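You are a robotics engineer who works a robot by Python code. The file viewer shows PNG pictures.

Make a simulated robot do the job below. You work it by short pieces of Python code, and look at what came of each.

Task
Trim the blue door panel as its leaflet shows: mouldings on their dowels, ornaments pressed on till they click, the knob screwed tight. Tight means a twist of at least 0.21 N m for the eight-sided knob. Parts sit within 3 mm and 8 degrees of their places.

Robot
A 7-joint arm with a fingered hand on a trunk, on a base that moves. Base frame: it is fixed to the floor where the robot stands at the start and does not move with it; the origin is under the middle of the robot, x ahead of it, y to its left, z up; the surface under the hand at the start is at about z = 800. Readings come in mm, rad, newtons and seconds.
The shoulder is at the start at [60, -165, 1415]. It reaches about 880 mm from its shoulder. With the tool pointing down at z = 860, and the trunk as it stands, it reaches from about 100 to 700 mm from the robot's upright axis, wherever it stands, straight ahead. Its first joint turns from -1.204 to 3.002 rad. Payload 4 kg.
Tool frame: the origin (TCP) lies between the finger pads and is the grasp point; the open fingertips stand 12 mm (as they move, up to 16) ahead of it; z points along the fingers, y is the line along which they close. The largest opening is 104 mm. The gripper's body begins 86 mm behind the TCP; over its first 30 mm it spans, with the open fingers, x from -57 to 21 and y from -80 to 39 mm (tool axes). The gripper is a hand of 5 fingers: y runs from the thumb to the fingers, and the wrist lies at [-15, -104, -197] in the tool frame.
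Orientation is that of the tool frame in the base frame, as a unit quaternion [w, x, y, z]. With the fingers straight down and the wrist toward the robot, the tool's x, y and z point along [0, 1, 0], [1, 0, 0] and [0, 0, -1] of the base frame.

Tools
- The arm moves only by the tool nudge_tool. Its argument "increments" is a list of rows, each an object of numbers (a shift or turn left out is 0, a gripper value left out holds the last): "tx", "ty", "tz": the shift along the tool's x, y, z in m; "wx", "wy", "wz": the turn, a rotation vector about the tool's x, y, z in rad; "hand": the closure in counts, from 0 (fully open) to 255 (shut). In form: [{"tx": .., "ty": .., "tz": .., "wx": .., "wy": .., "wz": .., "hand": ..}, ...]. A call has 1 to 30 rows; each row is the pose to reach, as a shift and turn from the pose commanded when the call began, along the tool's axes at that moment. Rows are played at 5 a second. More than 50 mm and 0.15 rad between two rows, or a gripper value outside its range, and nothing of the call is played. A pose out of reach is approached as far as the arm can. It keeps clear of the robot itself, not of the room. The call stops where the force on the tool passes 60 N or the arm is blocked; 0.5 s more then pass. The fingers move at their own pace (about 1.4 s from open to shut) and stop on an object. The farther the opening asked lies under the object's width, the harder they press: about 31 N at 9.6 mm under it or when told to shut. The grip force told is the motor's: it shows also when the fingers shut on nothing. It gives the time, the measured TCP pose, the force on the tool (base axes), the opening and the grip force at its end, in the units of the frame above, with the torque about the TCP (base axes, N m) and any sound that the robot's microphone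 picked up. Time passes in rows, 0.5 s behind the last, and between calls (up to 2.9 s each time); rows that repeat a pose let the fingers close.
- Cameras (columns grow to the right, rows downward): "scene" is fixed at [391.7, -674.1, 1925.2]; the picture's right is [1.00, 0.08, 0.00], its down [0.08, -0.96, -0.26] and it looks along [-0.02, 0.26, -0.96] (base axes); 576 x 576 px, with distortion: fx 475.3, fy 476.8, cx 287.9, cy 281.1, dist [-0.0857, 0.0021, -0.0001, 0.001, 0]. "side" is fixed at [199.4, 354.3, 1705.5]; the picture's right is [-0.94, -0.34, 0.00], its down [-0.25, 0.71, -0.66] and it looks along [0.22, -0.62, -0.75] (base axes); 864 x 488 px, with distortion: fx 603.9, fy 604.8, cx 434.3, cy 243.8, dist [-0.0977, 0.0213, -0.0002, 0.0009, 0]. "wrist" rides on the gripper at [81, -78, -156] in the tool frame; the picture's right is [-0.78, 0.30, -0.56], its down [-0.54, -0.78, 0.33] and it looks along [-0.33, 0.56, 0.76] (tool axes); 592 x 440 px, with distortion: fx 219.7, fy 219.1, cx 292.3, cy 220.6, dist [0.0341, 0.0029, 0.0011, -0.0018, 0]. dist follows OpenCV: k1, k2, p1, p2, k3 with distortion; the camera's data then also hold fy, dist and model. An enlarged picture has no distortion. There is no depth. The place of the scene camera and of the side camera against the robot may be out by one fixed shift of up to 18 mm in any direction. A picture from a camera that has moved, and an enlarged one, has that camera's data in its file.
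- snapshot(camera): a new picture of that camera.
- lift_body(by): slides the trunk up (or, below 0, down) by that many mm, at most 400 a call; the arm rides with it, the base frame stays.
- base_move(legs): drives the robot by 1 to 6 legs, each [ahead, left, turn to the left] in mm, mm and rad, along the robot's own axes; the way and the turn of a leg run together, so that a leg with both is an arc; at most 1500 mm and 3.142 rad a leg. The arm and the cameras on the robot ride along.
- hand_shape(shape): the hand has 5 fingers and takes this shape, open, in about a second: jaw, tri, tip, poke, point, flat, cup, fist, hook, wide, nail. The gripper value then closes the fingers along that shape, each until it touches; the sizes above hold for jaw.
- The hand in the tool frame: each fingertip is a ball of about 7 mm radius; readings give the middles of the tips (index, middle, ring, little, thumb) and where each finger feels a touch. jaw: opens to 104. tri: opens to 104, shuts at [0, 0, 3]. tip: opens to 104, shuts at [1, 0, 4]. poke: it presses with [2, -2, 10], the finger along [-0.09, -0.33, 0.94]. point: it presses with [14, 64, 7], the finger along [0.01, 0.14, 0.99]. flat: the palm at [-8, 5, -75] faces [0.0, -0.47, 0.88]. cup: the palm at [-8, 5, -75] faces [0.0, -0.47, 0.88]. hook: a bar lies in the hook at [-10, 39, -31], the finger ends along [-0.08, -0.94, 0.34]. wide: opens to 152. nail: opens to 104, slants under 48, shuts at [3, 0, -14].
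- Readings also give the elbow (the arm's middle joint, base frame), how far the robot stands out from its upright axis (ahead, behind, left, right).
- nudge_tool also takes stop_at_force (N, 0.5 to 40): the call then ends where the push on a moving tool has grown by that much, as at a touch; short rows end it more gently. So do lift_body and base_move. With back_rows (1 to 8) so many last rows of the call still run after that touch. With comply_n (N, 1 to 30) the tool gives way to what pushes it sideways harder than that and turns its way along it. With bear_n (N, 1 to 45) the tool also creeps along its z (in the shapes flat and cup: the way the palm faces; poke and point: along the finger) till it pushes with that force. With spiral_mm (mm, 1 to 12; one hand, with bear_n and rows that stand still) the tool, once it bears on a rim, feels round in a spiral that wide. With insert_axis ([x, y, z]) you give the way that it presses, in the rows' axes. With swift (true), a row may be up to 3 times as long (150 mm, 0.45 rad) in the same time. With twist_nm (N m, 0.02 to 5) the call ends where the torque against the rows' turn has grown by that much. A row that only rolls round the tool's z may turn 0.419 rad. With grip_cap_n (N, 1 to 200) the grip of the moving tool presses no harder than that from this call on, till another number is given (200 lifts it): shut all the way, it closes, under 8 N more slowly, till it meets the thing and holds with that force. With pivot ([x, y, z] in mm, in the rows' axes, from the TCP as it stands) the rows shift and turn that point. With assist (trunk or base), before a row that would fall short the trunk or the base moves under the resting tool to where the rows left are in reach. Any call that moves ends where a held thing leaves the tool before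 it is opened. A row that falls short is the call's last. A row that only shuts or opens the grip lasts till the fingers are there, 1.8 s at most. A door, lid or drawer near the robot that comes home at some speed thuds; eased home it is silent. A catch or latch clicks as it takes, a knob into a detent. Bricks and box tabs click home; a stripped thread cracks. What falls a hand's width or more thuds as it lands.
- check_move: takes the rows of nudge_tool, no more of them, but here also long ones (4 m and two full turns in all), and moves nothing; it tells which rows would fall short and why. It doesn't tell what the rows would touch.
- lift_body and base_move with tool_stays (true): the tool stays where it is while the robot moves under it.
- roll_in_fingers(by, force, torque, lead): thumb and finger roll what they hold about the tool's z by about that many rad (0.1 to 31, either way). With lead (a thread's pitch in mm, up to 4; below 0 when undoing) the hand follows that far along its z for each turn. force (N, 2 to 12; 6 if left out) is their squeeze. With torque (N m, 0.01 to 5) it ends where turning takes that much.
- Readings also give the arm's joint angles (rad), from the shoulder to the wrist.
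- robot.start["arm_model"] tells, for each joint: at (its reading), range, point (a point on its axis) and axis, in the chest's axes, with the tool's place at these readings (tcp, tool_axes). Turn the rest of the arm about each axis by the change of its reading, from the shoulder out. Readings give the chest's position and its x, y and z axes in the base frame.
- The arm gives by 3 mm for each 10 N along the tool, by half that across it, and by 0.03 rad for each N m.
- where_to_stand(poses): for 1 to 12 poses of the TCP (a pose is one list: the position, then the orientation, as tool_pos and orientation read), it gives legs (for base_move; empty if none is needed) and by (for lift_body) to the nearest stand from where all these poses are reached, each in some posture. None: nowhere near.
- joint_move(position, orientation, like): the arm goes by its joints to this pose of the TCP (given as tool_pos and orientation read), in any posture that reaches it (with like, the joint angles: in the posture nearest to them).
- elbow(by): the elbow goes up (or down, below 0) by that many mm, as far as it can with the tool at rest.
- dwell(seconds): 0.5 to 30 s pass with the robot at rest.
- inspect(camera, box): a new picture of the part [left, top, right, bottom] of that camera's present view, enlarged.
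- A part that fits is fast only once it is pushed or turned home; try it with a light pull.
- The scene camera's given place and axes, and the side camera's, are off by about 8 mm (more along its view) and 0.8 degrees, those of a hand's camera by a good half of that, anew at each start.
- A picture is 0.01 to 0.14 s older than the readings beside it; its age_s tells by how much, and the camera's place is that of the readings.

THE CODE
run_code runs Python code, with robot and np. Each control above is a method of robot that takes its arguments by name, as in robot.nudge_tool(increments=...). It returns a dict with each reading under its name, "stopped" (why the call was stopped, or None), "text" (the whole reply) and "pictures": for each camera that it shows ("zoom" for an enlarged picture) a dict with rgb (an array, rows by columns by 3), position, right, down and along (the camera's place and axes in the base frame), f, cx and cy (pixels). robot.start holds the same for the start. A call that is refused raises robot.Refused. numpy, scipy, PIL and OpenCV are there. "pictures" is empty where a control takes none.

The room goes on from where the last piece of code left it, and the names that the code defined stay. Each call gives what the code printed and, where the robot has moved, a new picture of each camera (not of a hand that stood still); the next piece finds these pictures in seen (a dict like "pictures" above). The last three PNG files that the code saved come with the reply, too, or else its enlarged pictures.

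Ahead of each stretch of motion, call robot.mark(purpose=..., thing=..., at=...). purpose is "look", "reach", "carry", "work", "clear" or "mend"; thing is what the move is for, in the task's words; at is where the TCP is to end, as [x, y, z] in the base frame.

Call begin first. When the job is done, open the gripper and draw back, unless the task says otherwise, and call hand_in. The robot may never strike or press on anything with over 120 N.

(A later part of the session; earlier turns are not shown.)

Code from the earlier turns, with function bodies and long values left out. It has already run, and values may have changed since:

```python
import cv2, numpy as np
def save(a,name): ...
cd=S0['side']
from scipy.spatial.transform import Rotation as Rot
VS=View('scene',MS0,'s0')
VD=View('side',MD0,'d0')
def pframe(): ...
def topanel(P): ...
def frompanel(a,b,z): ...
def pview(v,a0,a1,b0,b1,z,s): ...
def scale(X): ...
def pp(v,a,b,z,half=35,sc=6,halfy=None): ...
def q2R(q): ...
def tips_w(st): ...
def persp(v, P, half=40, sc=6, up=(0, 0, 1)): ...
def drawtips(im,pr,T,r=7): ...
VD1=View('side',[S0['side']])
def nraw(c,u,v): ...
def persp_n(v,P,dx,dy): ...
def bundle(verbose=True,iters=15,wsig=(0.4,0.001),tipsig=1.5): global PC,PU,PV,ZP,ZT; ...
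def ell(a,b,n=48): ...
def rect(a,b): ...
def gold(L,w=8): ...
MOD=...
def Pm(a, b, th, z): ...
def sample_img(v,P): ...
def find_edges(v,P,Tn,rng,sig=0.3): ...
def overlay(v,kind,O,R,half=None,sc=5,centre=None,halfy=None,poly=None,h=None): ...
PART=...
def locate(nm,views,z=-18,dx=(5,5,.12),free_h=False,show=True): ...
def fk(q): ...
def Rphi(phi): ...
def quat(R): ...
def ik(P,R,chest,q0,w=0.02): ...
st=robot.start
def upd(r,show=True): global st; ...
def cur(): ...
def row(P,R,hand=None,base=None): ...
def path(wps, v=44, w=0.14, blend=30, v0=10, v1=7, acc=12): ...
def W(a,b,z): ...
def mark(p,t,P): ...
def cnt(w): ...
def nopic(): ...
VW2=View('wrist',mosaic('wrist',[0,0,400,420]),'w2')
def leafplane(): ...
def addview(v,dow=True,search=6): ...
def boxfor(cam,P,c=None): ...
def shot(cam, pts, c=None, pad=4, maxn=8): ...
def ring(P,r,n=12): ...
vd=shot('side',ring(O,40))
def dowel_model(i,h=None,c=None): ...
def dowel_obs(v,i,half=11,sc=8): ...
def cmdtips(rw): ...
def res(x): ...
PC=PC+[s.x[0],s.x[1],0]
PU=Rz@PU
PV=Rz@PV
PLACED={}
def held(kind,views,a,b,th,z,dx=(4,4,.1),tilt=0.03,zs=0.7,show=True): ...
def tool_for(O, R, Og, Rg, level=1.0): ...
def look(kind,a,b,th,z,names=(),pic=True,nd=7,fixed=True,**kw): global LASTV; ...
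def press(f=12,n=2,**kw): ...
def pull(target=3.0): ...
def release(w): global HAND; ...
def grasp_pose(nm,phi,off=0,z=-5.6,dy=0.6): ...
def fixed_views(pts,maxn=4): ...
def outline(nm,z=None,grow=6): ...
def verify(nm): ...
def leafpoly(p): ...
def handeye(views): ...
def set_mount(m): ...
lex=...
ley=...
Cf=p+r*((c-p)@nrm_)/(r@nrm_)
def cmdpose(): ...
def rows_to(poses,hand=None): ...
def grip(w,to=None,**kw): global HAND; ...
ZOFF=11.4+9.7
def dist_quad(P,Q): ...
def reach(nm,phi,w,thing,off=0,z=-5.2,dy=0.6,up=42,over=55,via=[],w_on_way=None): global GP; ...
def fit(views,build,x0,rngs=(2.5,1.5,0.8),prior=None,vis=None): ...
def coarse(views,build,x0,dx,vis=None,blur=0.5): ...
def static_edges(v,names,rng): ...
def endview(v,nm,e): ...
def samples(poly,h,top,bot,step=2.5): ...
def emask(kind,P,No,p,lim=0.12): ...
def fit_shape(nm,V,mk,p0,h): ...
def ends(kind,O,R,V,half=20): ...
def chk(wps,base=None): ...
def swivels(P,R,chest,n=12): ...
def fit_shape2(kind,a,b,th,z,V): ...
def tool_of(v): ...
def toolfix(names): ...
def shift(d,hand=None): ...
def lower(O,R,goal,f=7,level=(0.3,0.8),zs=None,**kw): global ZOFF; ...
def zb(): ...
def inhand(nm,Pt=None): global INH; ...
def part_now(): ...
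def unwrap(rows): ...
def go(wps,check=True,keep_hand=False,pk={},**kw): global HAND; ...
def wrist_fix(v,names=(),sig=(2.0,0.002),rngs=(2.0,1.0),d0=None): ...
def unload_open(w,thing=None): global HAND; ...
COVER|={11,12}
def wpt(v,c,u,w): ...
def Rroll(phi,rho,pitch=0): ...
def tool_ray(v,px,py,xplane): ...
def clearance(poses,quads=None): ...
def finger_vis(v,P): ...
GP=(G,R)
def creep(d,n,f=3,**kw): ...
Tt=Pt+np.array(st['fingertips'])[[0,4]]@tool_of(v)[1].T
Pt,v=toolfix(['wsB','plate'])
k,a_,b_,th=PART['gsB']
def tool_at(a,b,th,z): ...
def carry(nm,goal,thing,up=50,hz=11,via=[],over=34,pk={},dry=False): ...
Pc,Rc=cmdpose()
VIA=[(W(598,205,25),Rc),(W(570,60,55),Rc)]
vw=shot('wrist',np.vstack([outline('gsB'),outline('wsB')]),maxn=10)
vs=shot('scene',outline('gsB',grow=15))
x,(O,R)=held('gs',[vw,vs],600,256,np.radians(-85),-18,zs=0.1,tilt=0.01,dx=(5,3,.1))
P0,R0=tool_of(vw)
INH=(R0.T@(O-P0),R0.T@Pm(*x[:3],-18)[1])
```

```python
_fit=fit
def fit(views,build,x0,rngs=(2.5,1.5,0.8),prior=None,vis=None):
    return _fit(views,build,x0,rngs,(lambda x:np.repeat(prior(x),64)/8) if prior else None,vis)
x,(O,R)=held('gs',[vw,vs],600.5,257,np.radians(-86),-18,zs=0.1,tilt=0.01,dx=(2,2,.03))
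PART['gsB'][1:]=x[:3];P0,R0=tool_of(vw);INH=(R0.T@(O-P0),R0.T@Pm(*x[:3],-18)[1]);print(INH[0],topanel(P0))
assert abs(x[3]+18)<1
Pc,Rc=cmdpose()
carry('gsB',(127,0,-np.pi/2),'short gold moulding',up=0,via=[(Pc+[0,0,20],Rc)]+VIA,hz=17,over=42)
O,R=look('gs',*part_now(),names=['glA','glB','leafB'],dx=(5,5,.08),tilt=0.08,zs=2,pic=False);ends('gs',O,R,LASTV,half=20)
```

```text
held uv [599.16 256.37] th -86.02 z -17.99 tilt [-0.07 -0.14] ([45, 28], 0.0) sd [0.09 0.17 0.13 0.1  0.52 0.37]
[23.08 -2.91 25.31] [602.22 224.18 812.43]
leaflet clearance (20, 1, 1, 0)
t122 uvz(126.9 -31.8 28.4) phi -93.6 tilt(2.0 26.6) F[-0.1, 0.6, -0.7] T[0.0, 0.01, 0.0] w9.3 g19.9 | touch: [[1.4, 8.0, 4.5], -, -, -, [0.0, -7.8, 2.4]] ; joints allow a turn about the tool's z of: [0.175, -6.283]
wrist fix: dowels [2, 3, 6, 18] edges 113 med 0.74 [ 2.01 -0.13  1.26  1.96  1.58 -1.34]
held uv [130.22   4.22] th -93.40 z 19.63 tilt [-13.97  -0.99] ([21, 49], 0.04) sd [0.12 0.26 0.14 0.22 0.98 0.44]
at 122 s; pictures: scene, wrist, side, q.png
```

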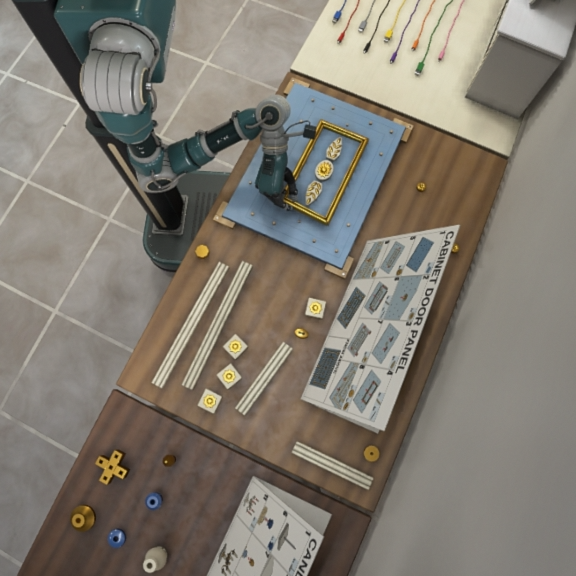

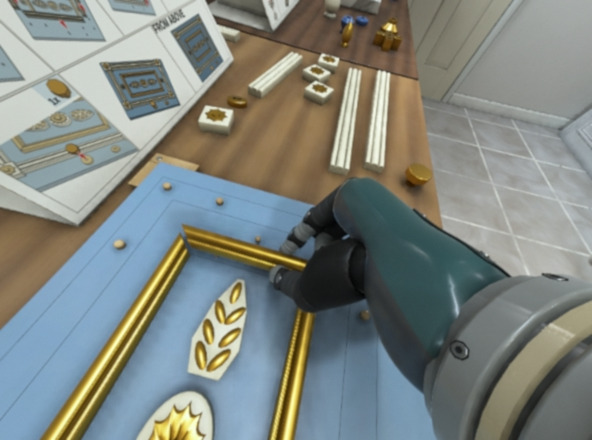

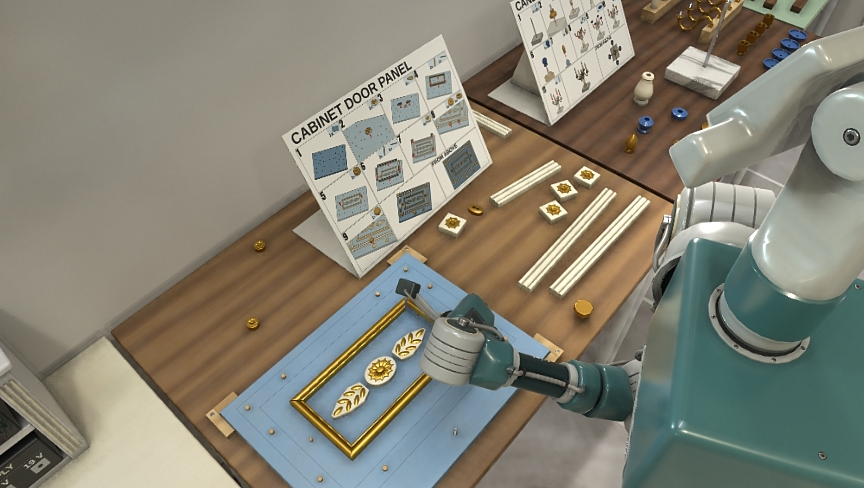

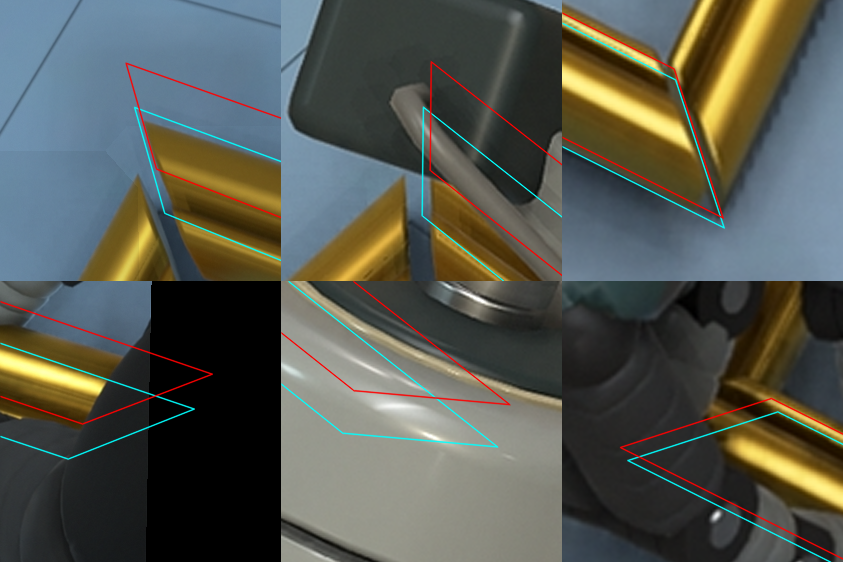

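```python
vw=LASTV[0];vw.d=np.zeros(6);wrist_fix(vw,['leafB']);print(part_now())
def held2(kind,views,x0,dx,sig=(1,2.0,0.03,0.15)):
    # x: u,v,th,z,roll,pitch
    pl,h,tp,bt=MOD[kind]
    def build(x):
        O,R=Pm(*x[:4]);return (pl,h,tp,bt,O,R@Rot.from_rotvec([x[4],x[5],0]).as_matrix())
    x=coarse(views,build,x0,dx,vis=finger_vis)
    x,q,sd=fit(views,build,x,rngs=(1.5,1.0,.7),prior=lambda y:0.3*(y[2:]-np.array(x0[2:]))/sig,vis=finger_vis)
    print('held uv',x[:2],'th %.2f z %.2f'%(np.degrees(x[2]),x[3]),'tilt',np.degrees(x[4:]),q,'sd',sd*[1,1,57,1,57,57]);return x,build(x)[4:]
a_,b_,th,z=part_now()
x,(O,R)=held2('gs',LASTV,[a_,b_,th,z-2,0,-0.03],[4,4,.07,4,.02,.1],sig=(1,3,0.02,0.15))
save(np.vstack([np.hstack([overlay(v,'gs',O,R,half=22,sc=7,centre=O+R[:,0]*62*e+[0,0,5]) for v in LASTV]) for e in(-1,0.2,0.85)]),'q.png')
```

```text
wrist fix: dowels [2, 3, 6, 18] edges 40 med 0.24 [ 1.82 -0.67  1.14 -0.64  2.14 -0.34]
(np.float64(126.171111958373), np.float64(1.6125952095667526), np.float64(-1.5733203346247553), np.float64(17.518093744305247))
held uv [128.59  -0.78] th -91.87 z 14.57 tilt [-0.84 -3.65] ([44, 5, 45], 0.01) sd [0.11 0.22 0.13 0.19 1.1  0.28]
at 122 s; pictures: q.png
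```

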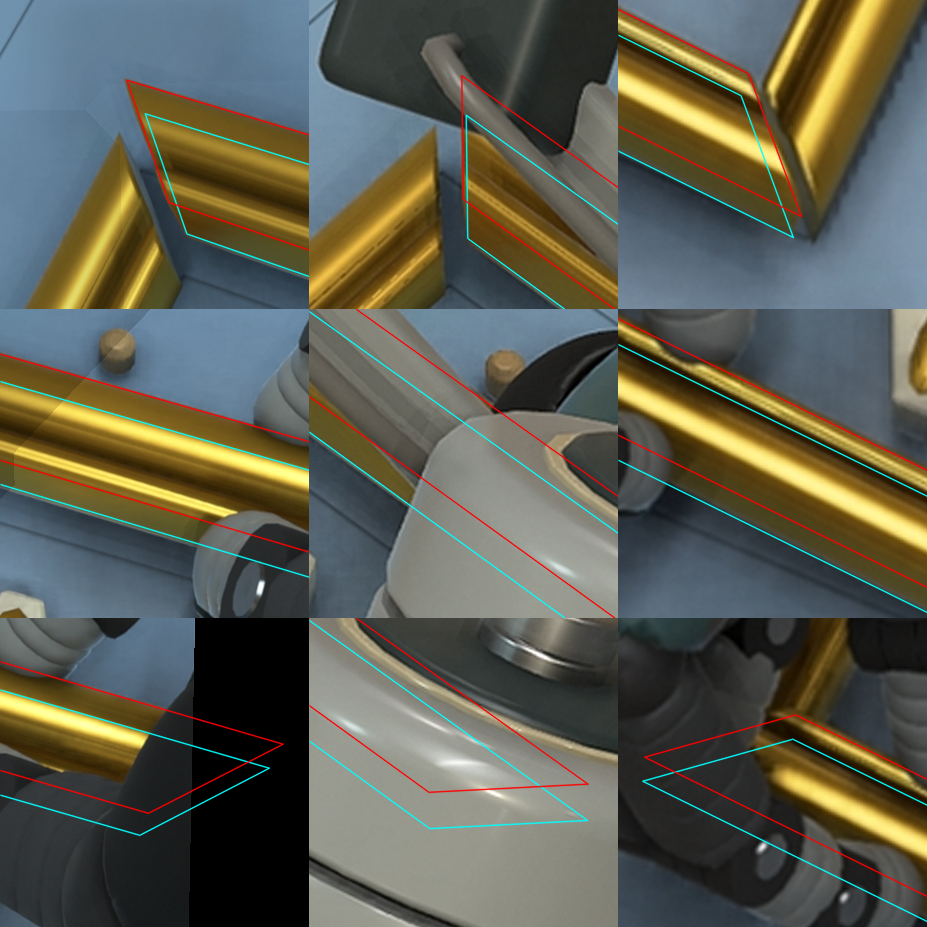

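```python
def lower(O,R,goal,f=7,level=(0.3,0.8),zs=None,**kw):
    global ZOFF
    a,b,th=goal;z0=O[2]-ZP;P0=tool_of(LASTV[0])[0];base=Pc,Rc=cmdpose();Og,Rg=Pm(a,b,th,0)
    w=Rg.T@Rot.from_matrix(Rg@R.T).as_rotvec();w[:2]*=level;D=Rot.from_rotvec(Rg@w).as_matrix()
    zs=zs or [max(min(z0,10.5),z0-2),9.5,8.5,7.5,6,4.5,3,1.5,0,-1.5,-2.5]
    rows=[row(Pc+(Og+[0,0,z]+D@(P0-O)-P0),D@Rc,None,base) for z in zs];ZOFF=(D@(P0-O))[2]
    c=robot.check_move(increments=rows)
    if 'every row is in reach' not in c['text']: print(c['text']);raise RuntimeError('check')
    r=upd(robot.nudge_tool(increments=rows,stop_at_force=f,**kw));print('   part bottom at %.1f'%zb());return r
mark('work','short gold moulding',tool_at(127,0,-np.pi/2,0)[0])
lower(O,R,(127.3,0.4,-np.pi/2),level=(0.1,1.0),zs=[15,14.5,13,11.5,10,8.5,7,5.5,4,2.5,1,-0.5,-2],f=5)
COVER|={16,17}
def look2(kind,x0,dx,names,sig=(1,2.5,0.02,0.1),pic=True):
    global LASTV
    import io,contextlib
    with contextlib.redirect_stdout(io.StringIO()): look(kind,*x0[:4],names=names,pic=False)
    x,(O,R)=held2(kind,LASTV,x0,dx,sig)
    if pic: ends(kind,O,R,LASTV,half=16)
    return O,R
O,R=look2('gs',[127.2,0.3,-np.pi/2,max(0,zb()),0,0],[2,2,.03,3,.02,.08],['leafB'])
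```

```text
t124 uvz(126.4 -30.9 12.0) phi -91.8 tilt(1.0 30.1) F[-1.2, -0.6, 4.2] T[-0.03, 0.0, 0.0] w9.3 g20.2 | touch: [[0.8, 7.5, 4.0], -, -, -, [-0.4, -8.4, 2.3]] ; joints allow a turn about the tool's z of: [0.524, -6.283]
   part bottom at -0.1
held uv [126.89   1.81] th -89.97 z 0.29 tilt [-0.45  0.08] ([45, 6, 45], 0.0) sd [0.11 0.24 0.15 0.18 1.06 0.35]
at 125 s; pictures: scene, wrist, side, q.png
```

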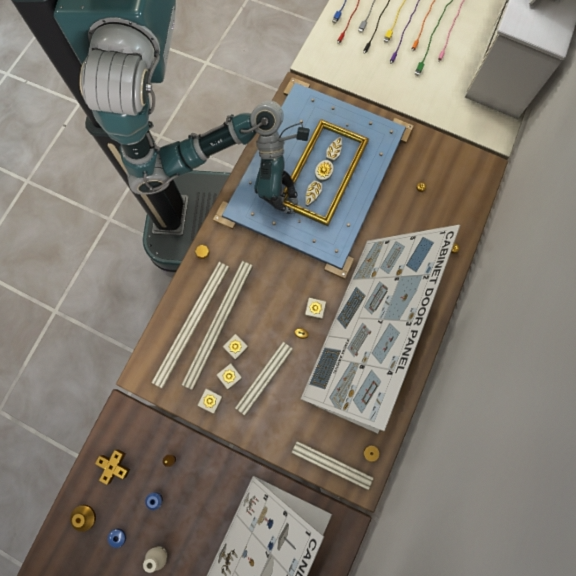

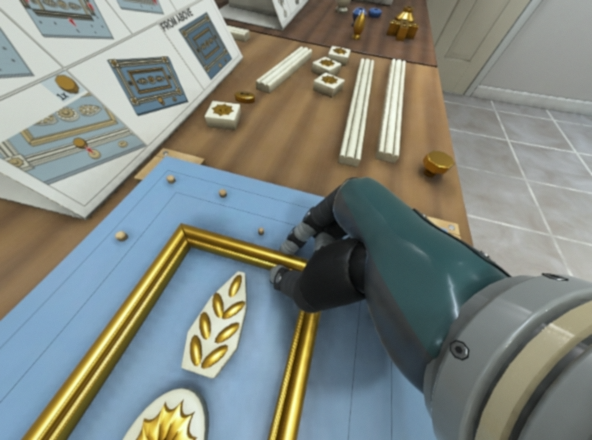

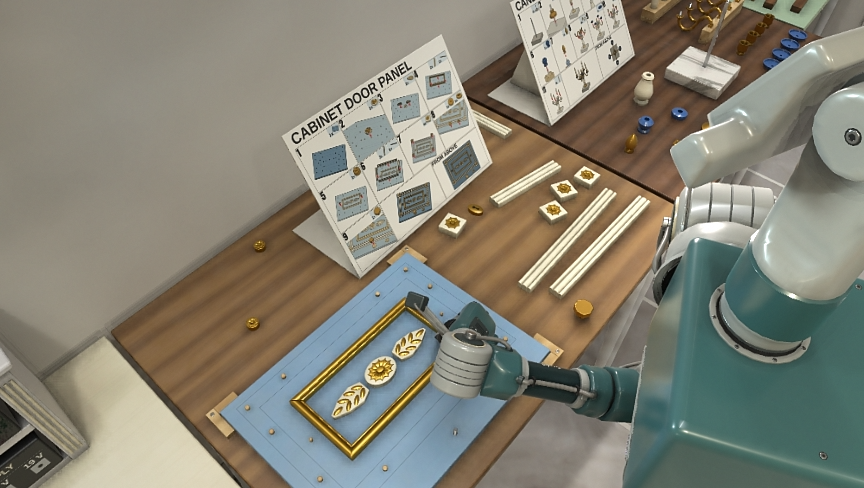

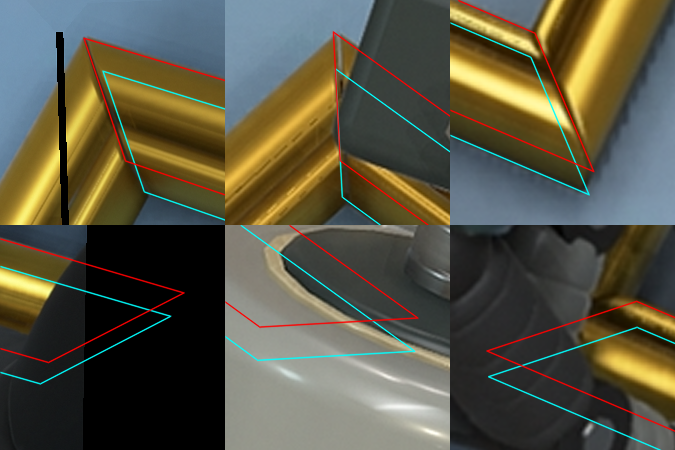

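```python
PART['gsB']=['gs',127,0.8,-np.pi/2];PLACED['gsB']=1
unload_open(24,'short gold moulding')
P0,R0=cmdpose();mark('reach','round stud',W(-75,245,-5))
go([(P0+[0,0,35]-PV*6,R0),(W(20,90,55),Rphi(-10),cnt(34))],pk=dict(blend=25))
d=PV*60
upd(robot.base_move(legs=[[float(d[0]),float(d[1]),0]]));print(st['robot x, y, heading'],st['chest position'])
Pt,v=toolfix(['glB','gsA'])
ims=[pp(vv,*PART[nm][1:3],ZP-18+11.5,half=14,sc=12) for nm,vv in(('studA',VS),('studA',VD),('studB',VD))]
p,r=VD1.ray(nraw(cd,460,164));ims.append(VW2.patch(Cf+lex*(374/15-52)+ley*(570/15-38),3.36,50,lex,ley)[:337,:337])
save(np.hstack([i[:336,:336] for i in ims]),'q.png')
```

```text
open 19.9 [-0.4, 0.1, 0.1] []
t129 uvz(19.6 89.1 54.8) phi -10.0 tilt(0.0 0.0) F[0.0, 1.1, 0.0] T[-0.01, -0.01, -0.04] w33.3 g0.2 | joints allow a turn about the tool's z of: [0.873, -4.363]
t131 uvz(20.1 149.0 54.2) phi -10.1 tilt(-0.1 -0.2) F[0.6, -0.3, -0.1] T[0.02, -0.02, -0.03] w33.3 g0.0 | 
[56.7, -18.3, -0.001] [58.6, -23.8, 1235.4]
wrist fix: dowels [1, 6] edges 54 med 0.75 [ 0.4   1.13  1.03  1.23 -3.45 -0.95]
tcp by camera [ 19.88 148.66  54.82] cam reading [ 19.26 148.95  56.05] commanded [ 20.12 148.16  55.42]
at 131 s; pictures: scene, wrist, side, q.png
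```

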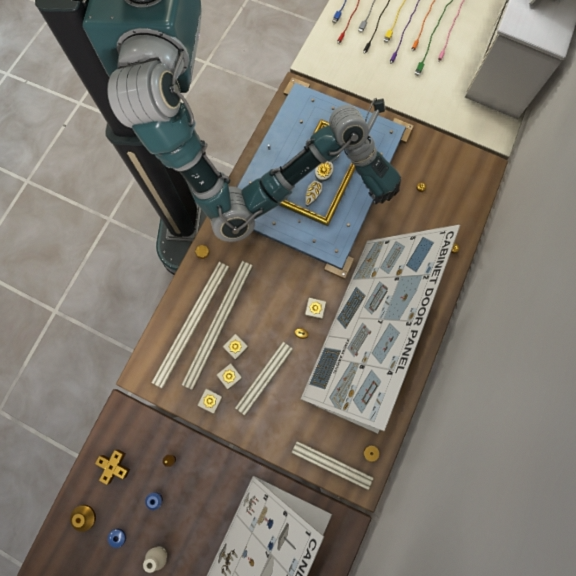

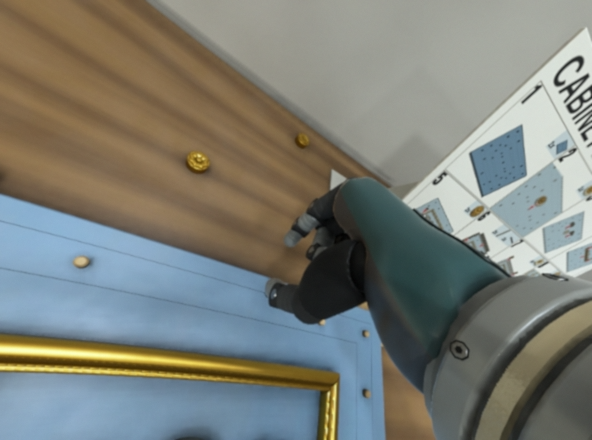

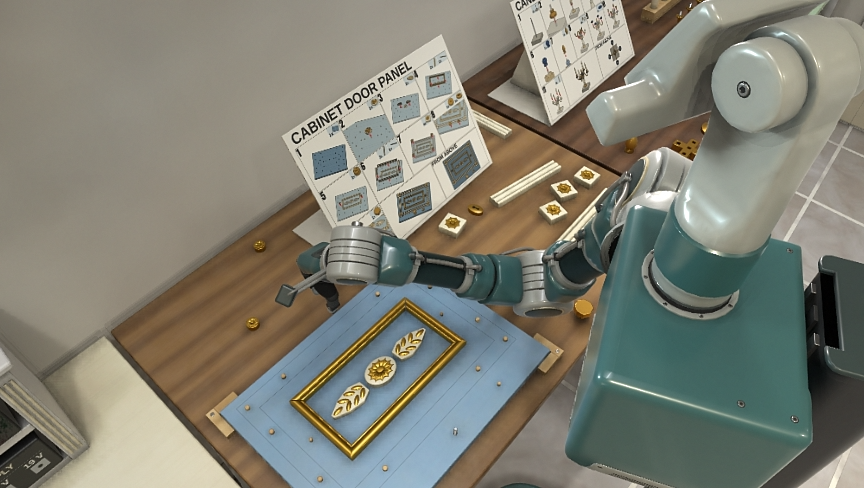

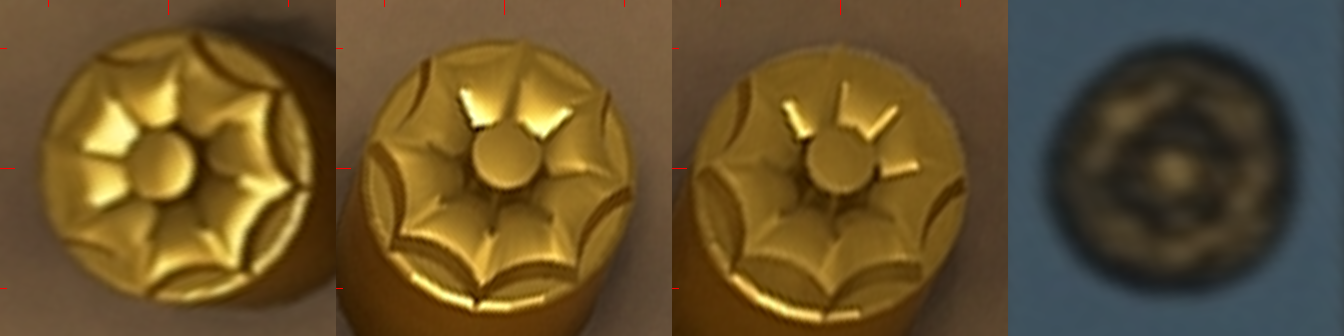

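```python
PART['studA'][3]=np.radians(-9);PART['studB'][3]=np.radians(-3)
def adjust(Pt,lim=3.5):
    d=np.clip(GP[0]-Pt,-lim,lim);Pc,Rc=cmdpose();print('shift',topanel(PC+d)-[0,0,PC[2]]);return (Pc+d,Rc)
reach('studA',-9,36,'round stud',z=-5.2,up=0,over=35,dy=0.7)
Pt,v=toolfix(['studA']);print('want',topanel(GP[0])-[0,0,ZP])
Tt=Pt+np.array(st['fingertips'])[[0,4]]@tool_of(v)[1].T;im,pr=persp(v,Pt,35,5);drawtips(im,pr,Tt)
save(np.hstack([im,overlay(v,'stud',*Pm(*PART['studA'][1:],-18),half=35,sc=5)]),'q.png')
for nm in('glA','glB','gsA','gsB'):
    V=fixed_views(outline(nm));k,a_,b_,th=PART[nm];x,_=held2(k,V,[a_,b_,th,0,0,0],[1.5,1.5,.01,.5,.001,.005],sig=(1,2,0.005,0.05));PART[nm][1:]=x[:3]
```

```text
leaflet clearance (78, 0, 2, 0)
t133 uvz(-76.3 247.5 -5.4) phi -9.3 tilt(-0.2 -0.1) F[-1.1, 0.0, 1.1] T[0.02, 0.02, 0.01] w35.8 g0.1 | touch: [[2.7, 27.3, 13.2], -, -, -, -] ; joints allow a turn about the tool's z of: [1.047, -2.094]
wrist fix: dowels [] edges 41 med 0.21 [-0.75  2.22  6.28 -0.31 -0.24 -0.01]
tcp by camera [-73.5  249.1  -12.48] cam reading [-76.37 248.07  -6.49] commanded [-74.86 245.4   -5.23]
want [-75.31 245.58  -5.2 ]
held uv [  1.34 -62.28] th 179.97 z -0.10 tilt [ 0.1  -0.02] ([120, 46], 0.01) sd [0.17 0.07 0.05 0.18 0.27 0.12]
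held uv [ 0.08 63.32] th -0.02 z -1.08 tilt [-0.04  0.29] ([116, 44], 0.0) sd [0.17 0.1  0.07 0.19 0.28 0.15]
held uv [-126.65    0.34] th 90.39 z -0.17 tilt [-0.02  0.1 ] ([67, 48], 0.0) sd [0.05 0.16 0.07 0.14 0.27 0.2 ]
held uv [126.9   -0.14] th -90.05 z 0.03 tilt [-0.11 -0.2 ] ([65, 48], 0.0) sd [0.06 0.19 0.09 0.13 0.28 0.18]
at 133 s; pictures: scene, wrist, side, q.png
```

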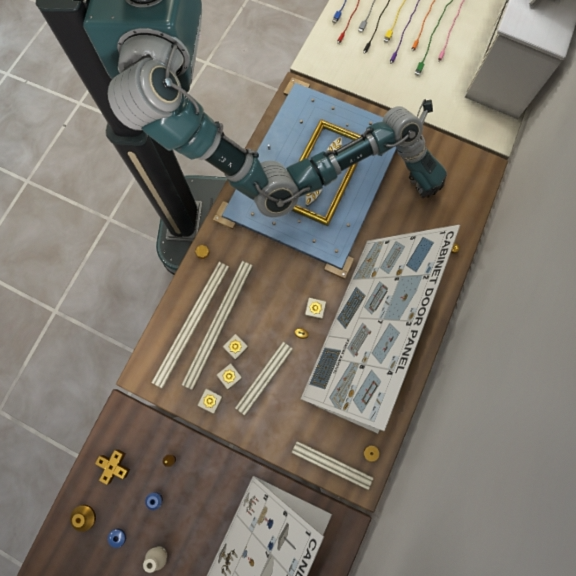

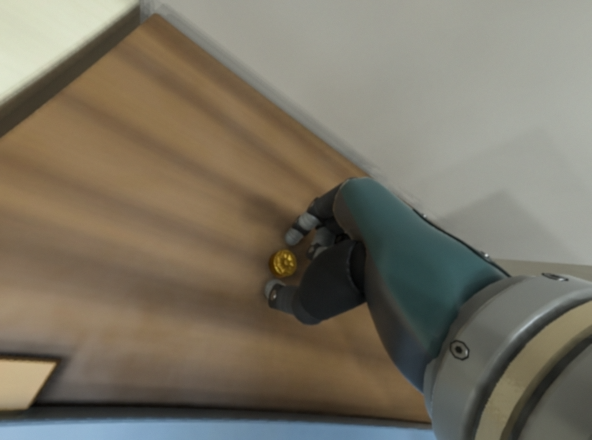

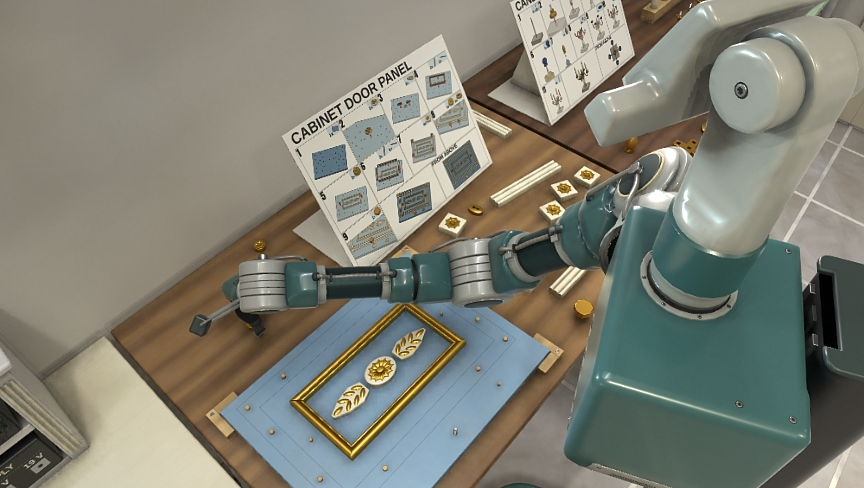

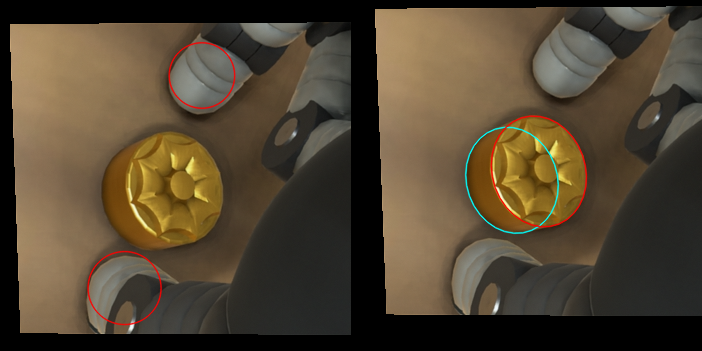

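```python
def slide(v,z):
    Pt=tool_of(v)[0];p=v.pose()[0];d=(Pt-p);return Pt+d*(ZP+z-Pt[2])/d[2]
Pt=slide(v,-5.8);print(topanel(Pt));GP=(GP[0]+[0,0,0.3],GP[1])
grip(8,to=adjust(Pt*0.7+0.3*cur()[0]))
assert st['gripper_force']>8
inhand('studA',GP[0]-GP[1][:,1]*0.7)
def tool_at(a,b,th,z):
    O,R=Pm(a,b,th,z);Rt=R@INH[1].T;return O-Rt@INH[0],Rt
carry('studA',(-153,0,0),'round stud',up=52,over=36,hz=11)
O,R=look('stud',*part_now(),names=['gsA','glA'],dx=(4,4,.001),tilt=0.03,zs=1)
```

```text
[-77.22 246.43 812.93]
shift [ 1.64 -1.17  0.79]
t134 uvz(-74.3 245.8 -6.8) phi -9.3 tilt(-0.2 -0.1) F[0.0, -0.7, 0.4] T[-0.01, -0.01, -0.01] w16.8 g13.8 | touch: [[1.4, 11.2, 3.2], -, -, -, [1.0, -11.1, 2.9]] ; joints allow a turn about the tool's z of: [1.047, -2.094]
in hand [-0.05  0.03 13.1 ]
leaflet clearance (135, 1, 2, 0)
t137 uvz(-154.5 -0.8 23.4) phi -0.3 tilt(-0.2 -0.0) F[-0.2, 0.2, 0.2] T[0.03, 0.0, 0.0] w17.7 g14.0 | touch: [[1.8, 11.3, 3.9], -, -, -, [2.3, -11.1, 2.8]] ; joints allow a turn about the tool's z of: [0.349, -4.712]
wrist fix: dowels [0, 4, 5] edges 67 med 0.14 [ 0.    0.55  0.38 -0.21  1.5   0.24]
held uv [-158.54   -0.31] th 0.14 z 10.56 tilt [-0.74  0.37] ([27, 6], 0.02) sd [ 0.36  0.56 17.1   0.82  1.53  1.13]
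at 137 s; pictures: scene, wrist, side, q.png
```

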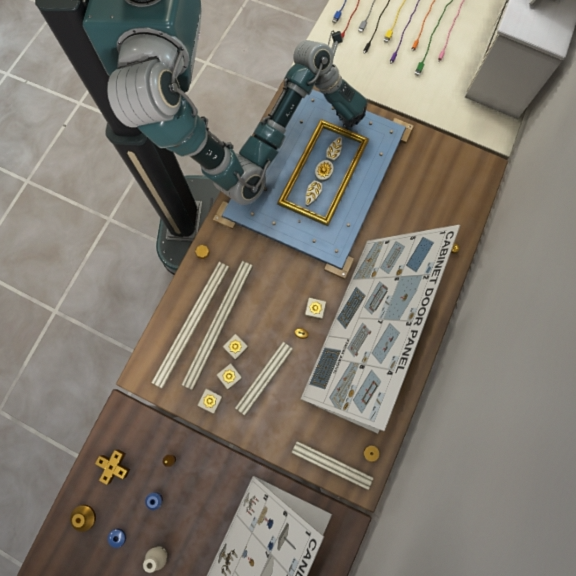

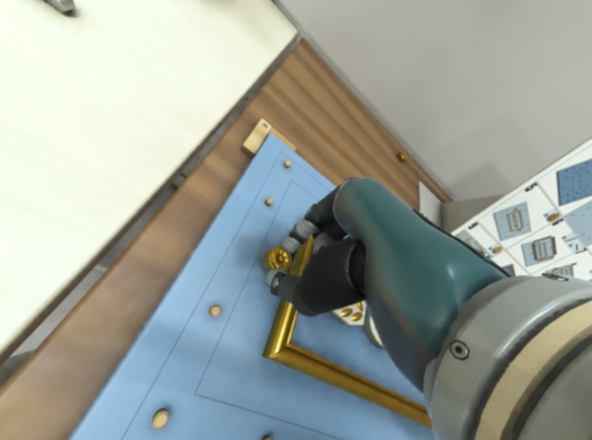

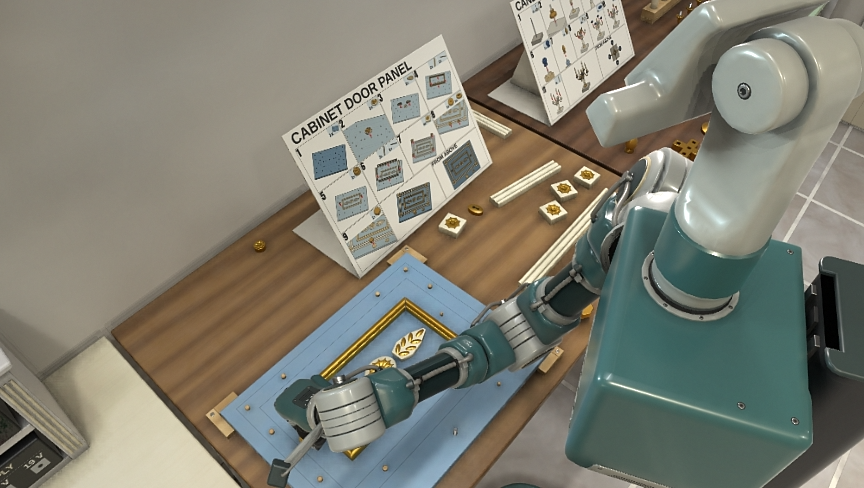

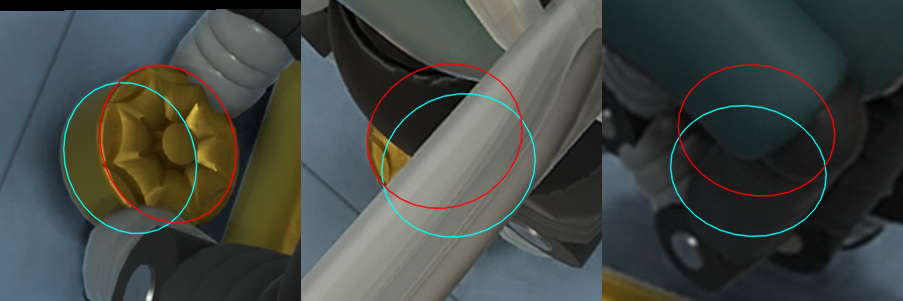

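```python
mark('work','round stud',W(-149,0,13))
lower(O-PU*0.25,R,(-153,0,0),level=(0.3,0.3),zs=[10.5,10,9,7.5,6,4.5,3,1.5,0,-1.5,-3,-4],f=9)
COVER.add(15)
O,R=look('stud',-153,0,0,max(0,zb()),names=['gsA','glA'],dx=(3,3,.001),tilt=0.05,zs=1.5)
```

```text
t140 uvz(-148.1 1.2 10.7) phi -0.1 tilt(0.3 -0.0) F[1.0, 0.3, 2.6] T[0.01, 0.0, 0.0] w17.8 g24.5 | touch: [[0.5, 10.7, 4.4], -, -, -, [0.0, -10.9, 2.4]] ; joints allow a turn about the tool's z of: [0.524, -4.712]
   part bottom at -0.2
wrist fix: dowels [0, 4, 5] edges 63 med 0.18 [-0.36  1.62 -0.31  0.76  0.5  -1.49]
held uv [-152.74    0.23] th -0.00 z 0.99 tilt [-0.01  2.83] ([27, 8], 0.02) sd [ 0.44  0.63 17.1   1.03  2.02  1.29]
at 140 s; pictures: scene, wrist, side, q.png
```

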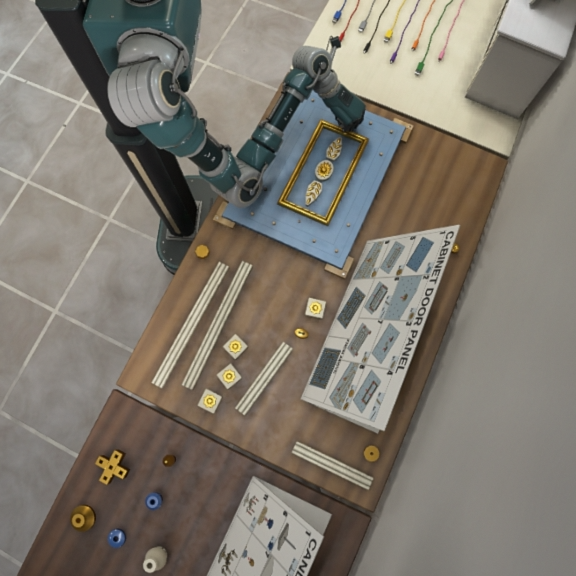

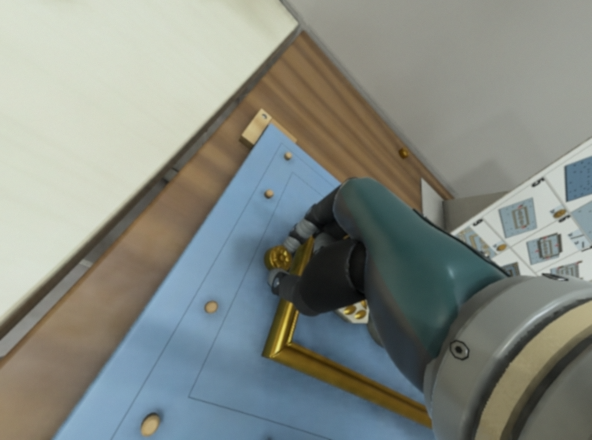

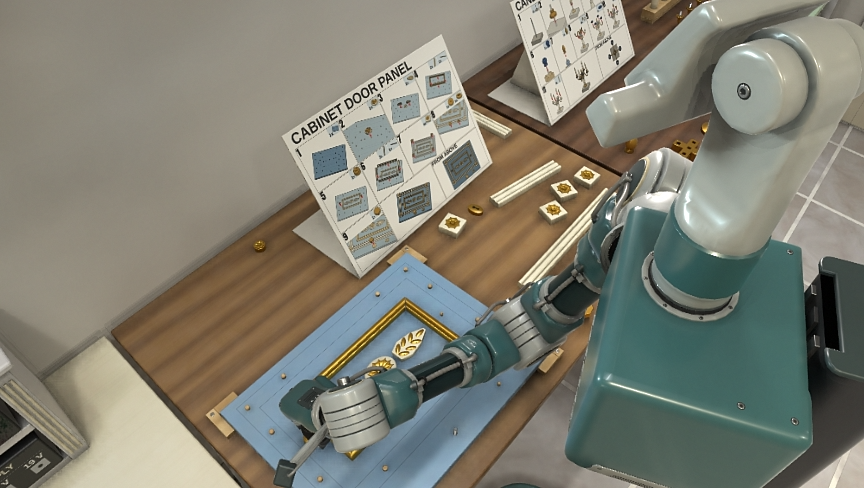

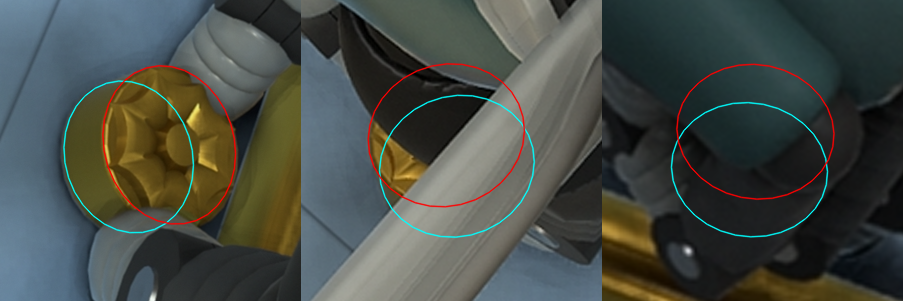

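```python
press(12,n=3)
```

```text
t141 uvz(-148.0 1.5 10.2) phi -0.3 tilt(-0.2 0.5) F[0.3, -1.0, 11.0] T[-0.02, -0.12, -0.04] w15.8 g24.9 | mean force: [0.65, -0.46, 9.03] ; touch: [[2.1, 12.2, 5.6], -, -, -, [-0.1, -11.0, 3.3]] ; joints allow a turn about the tool's z of: [0.524, -4.712] ; heard: snap
   part bottom at -1.6
at 141 s; pictures: scene, wrist, side
```

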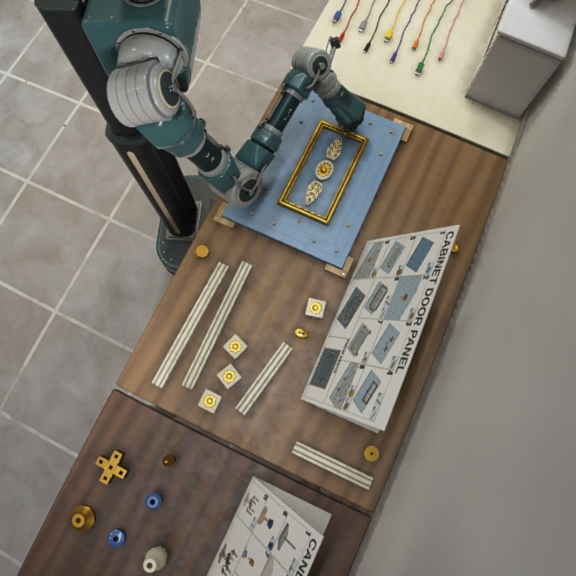

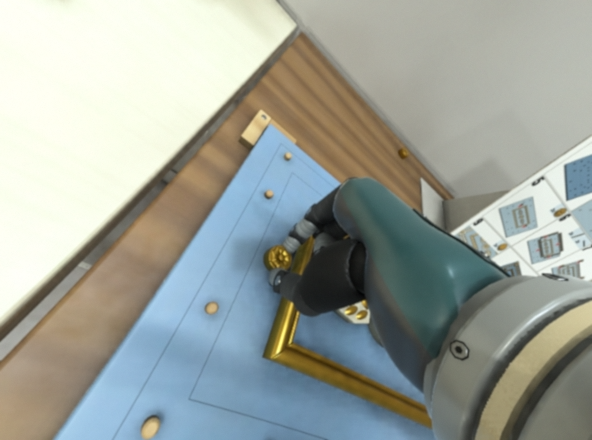

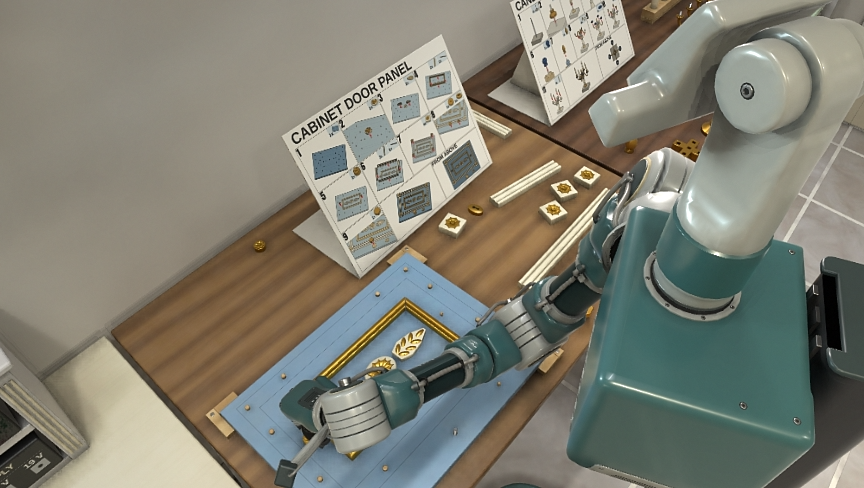

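```python
def pull(target=2.8):
    d=(st['wrist_force'][2]+target)*0.49
    r=upd(robot.nudge_tool(increments=[dict(tz=-d*.65/1000),dict(tz=-d/1000),dict(tz=-d/1000)]));print('   part bottom at %.1f'%zb());return r
pull()
assert st['wrist_force'][2]<-1.2
PART['studA']=['stud',-153,0,0];PLACED['studA']=1
unload_open(36,'round stud')
reach('studB',-20,36,'round stud',z=-4.0,up=38,over=40,dy=0.7,via=[(W(-20,240,45),Rphi(-20),cnt(36))])
Pt,v=toolfix(['studB']);print('want',topanel(GP[0])-[0,0,ZP])
Tt=Pt+np.array(st['fingertips'])[[0,4]]@tool_of(v)[1].T;im,pr=persp(v,Pt,35,5);drawtips(im,pr,Tt)
vd=shot('side',ring(Pt,35));im2,pr=persp(vd,Pt,35,5);drawtips(im2,pr,tips_w(st)[[0,4]])
save(np.hstack([im,im2]),'q.png')
```

```text
t142 uvz(-147.8 0.8 12.3) phi -0.3 tilt(0.1 0.2) F[1.7, 0.8, -0.4] T[-0.01, 0.01, -0.02] w15.7 g10.8 | touch: [[1.8, 10.8, 3.4], -, -, -, [1.3, -9.5, 3.2]] ; joints allow a turn about the tool's z of: [0.524, -4.712]
   part bottom at 0.3
Traceback (most recent call last):
  File "code81", line 6, in <module>
    assert st['wrist_force'][2]<-1.2
           ^^^^^^^^^^^^^^^^^^^^^^^^^
AssertionError
at 142 s; pictures: scene, wrist, side
```

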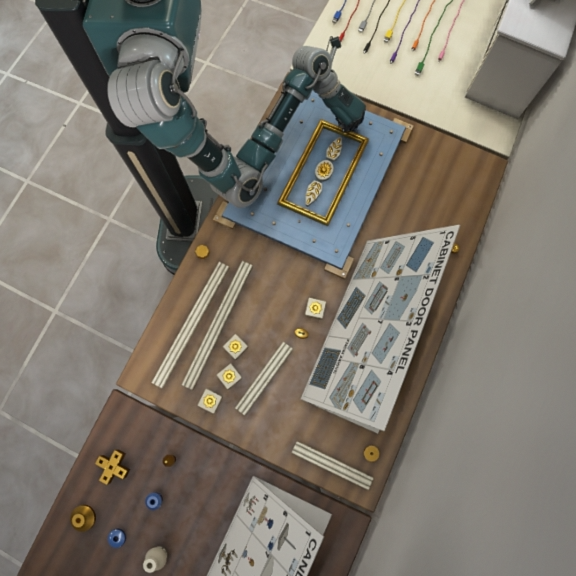

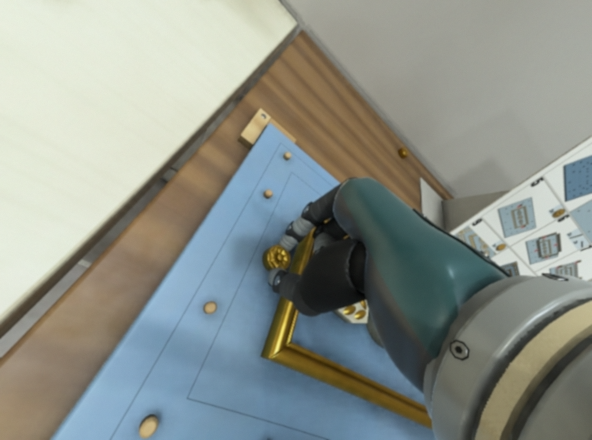

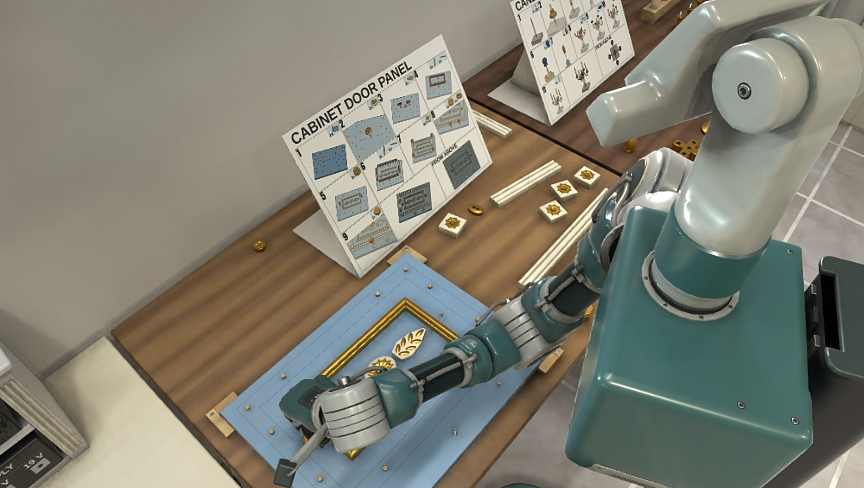

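```python
old=LASTV[0]
O,R=look('stud',-153,0,0,0.3,names=['gsA','glA'],dx=(2,2,.001),tilt=0.02,zs=2,pic=False)
ims=[overlay(v,'stud',*Pm(-153,0,0,0),half=20,sc=9) for v in(old,LASTV[0],LASTV[1])];save(np.hstack(ims),'q.png');print(st['fingertips'],topanel(tool_of(LASTV[0])[0])-[0,0,ZP],topanel(cmdpose()[0])-[0,0,ZP])
```

```text
wrist fix: dowels [0, 4, 5] edges 67 med 0.22 [-0.07  1.47  0.3  -0.7   0.63 -0.71]
held uv [-153.94   -0.64] th -0.00 z 1.88 tilt [0.35 0.1 ] ([31, 8], 0.01) sd [ 0.41  0.61 17.1   1.15  0.98  0.86]
[[1.8, 15.1, 3.8], [-8.4, -1.7, -59.4], [-25.9, -3.4, -66.1], [-36.9, -4.9, -71.1], [0.9, -16.2, 2.5]] [-147.18    1.1    11.26] [-147.15    0.02   11.49]
at 142 s; pictures: scene, wrist, side, q.png
```

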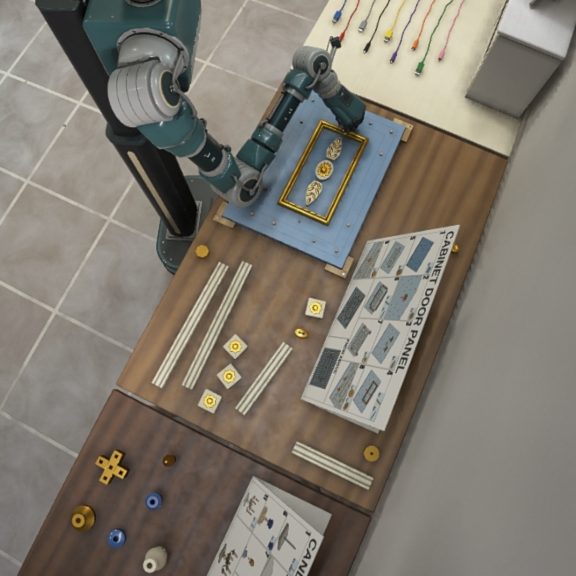

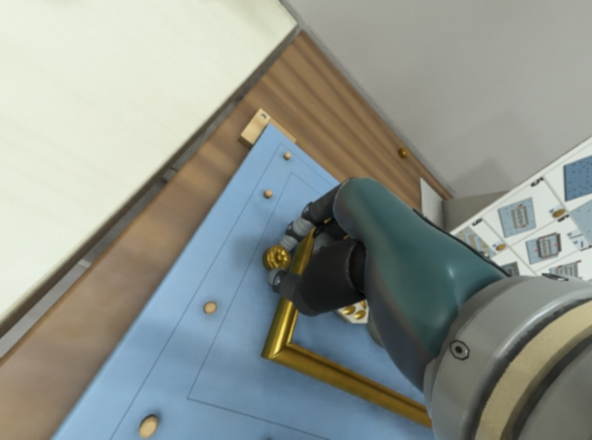

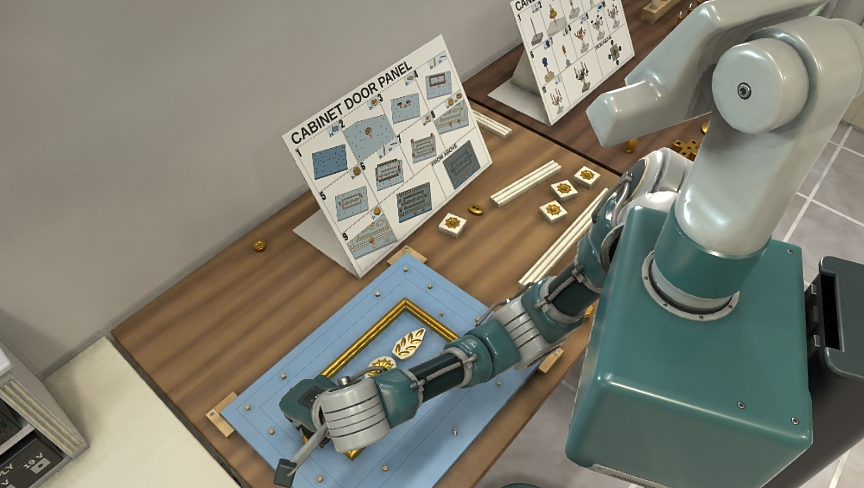

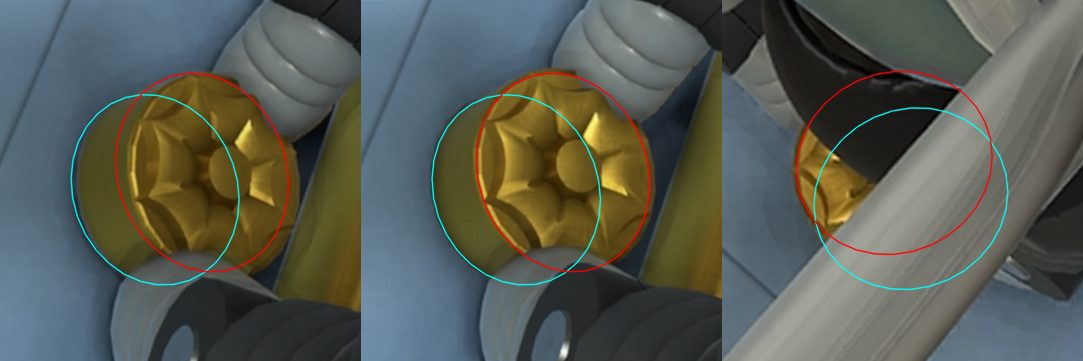

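```python
def petal(v,a,b,z=11,n=8):
    im=v.patch(W(a,b,z),14,12,PU,-PV).copy()
    for k in range(n): t=2*np.pi*k/n;cv2.line(im,(int(168+135*np.cos(t)),int(168-135*np.sin(t))),(int(168+165*np.cos(t)),int(168-165*np.sin(t))),(255,0,0),1)
    return im
save(np.hstack([petal(old,-153,0,12),petal(LASTV[0],-153,0)]),'q.png')
```

```text
at 142 s; pictures: q.png
```

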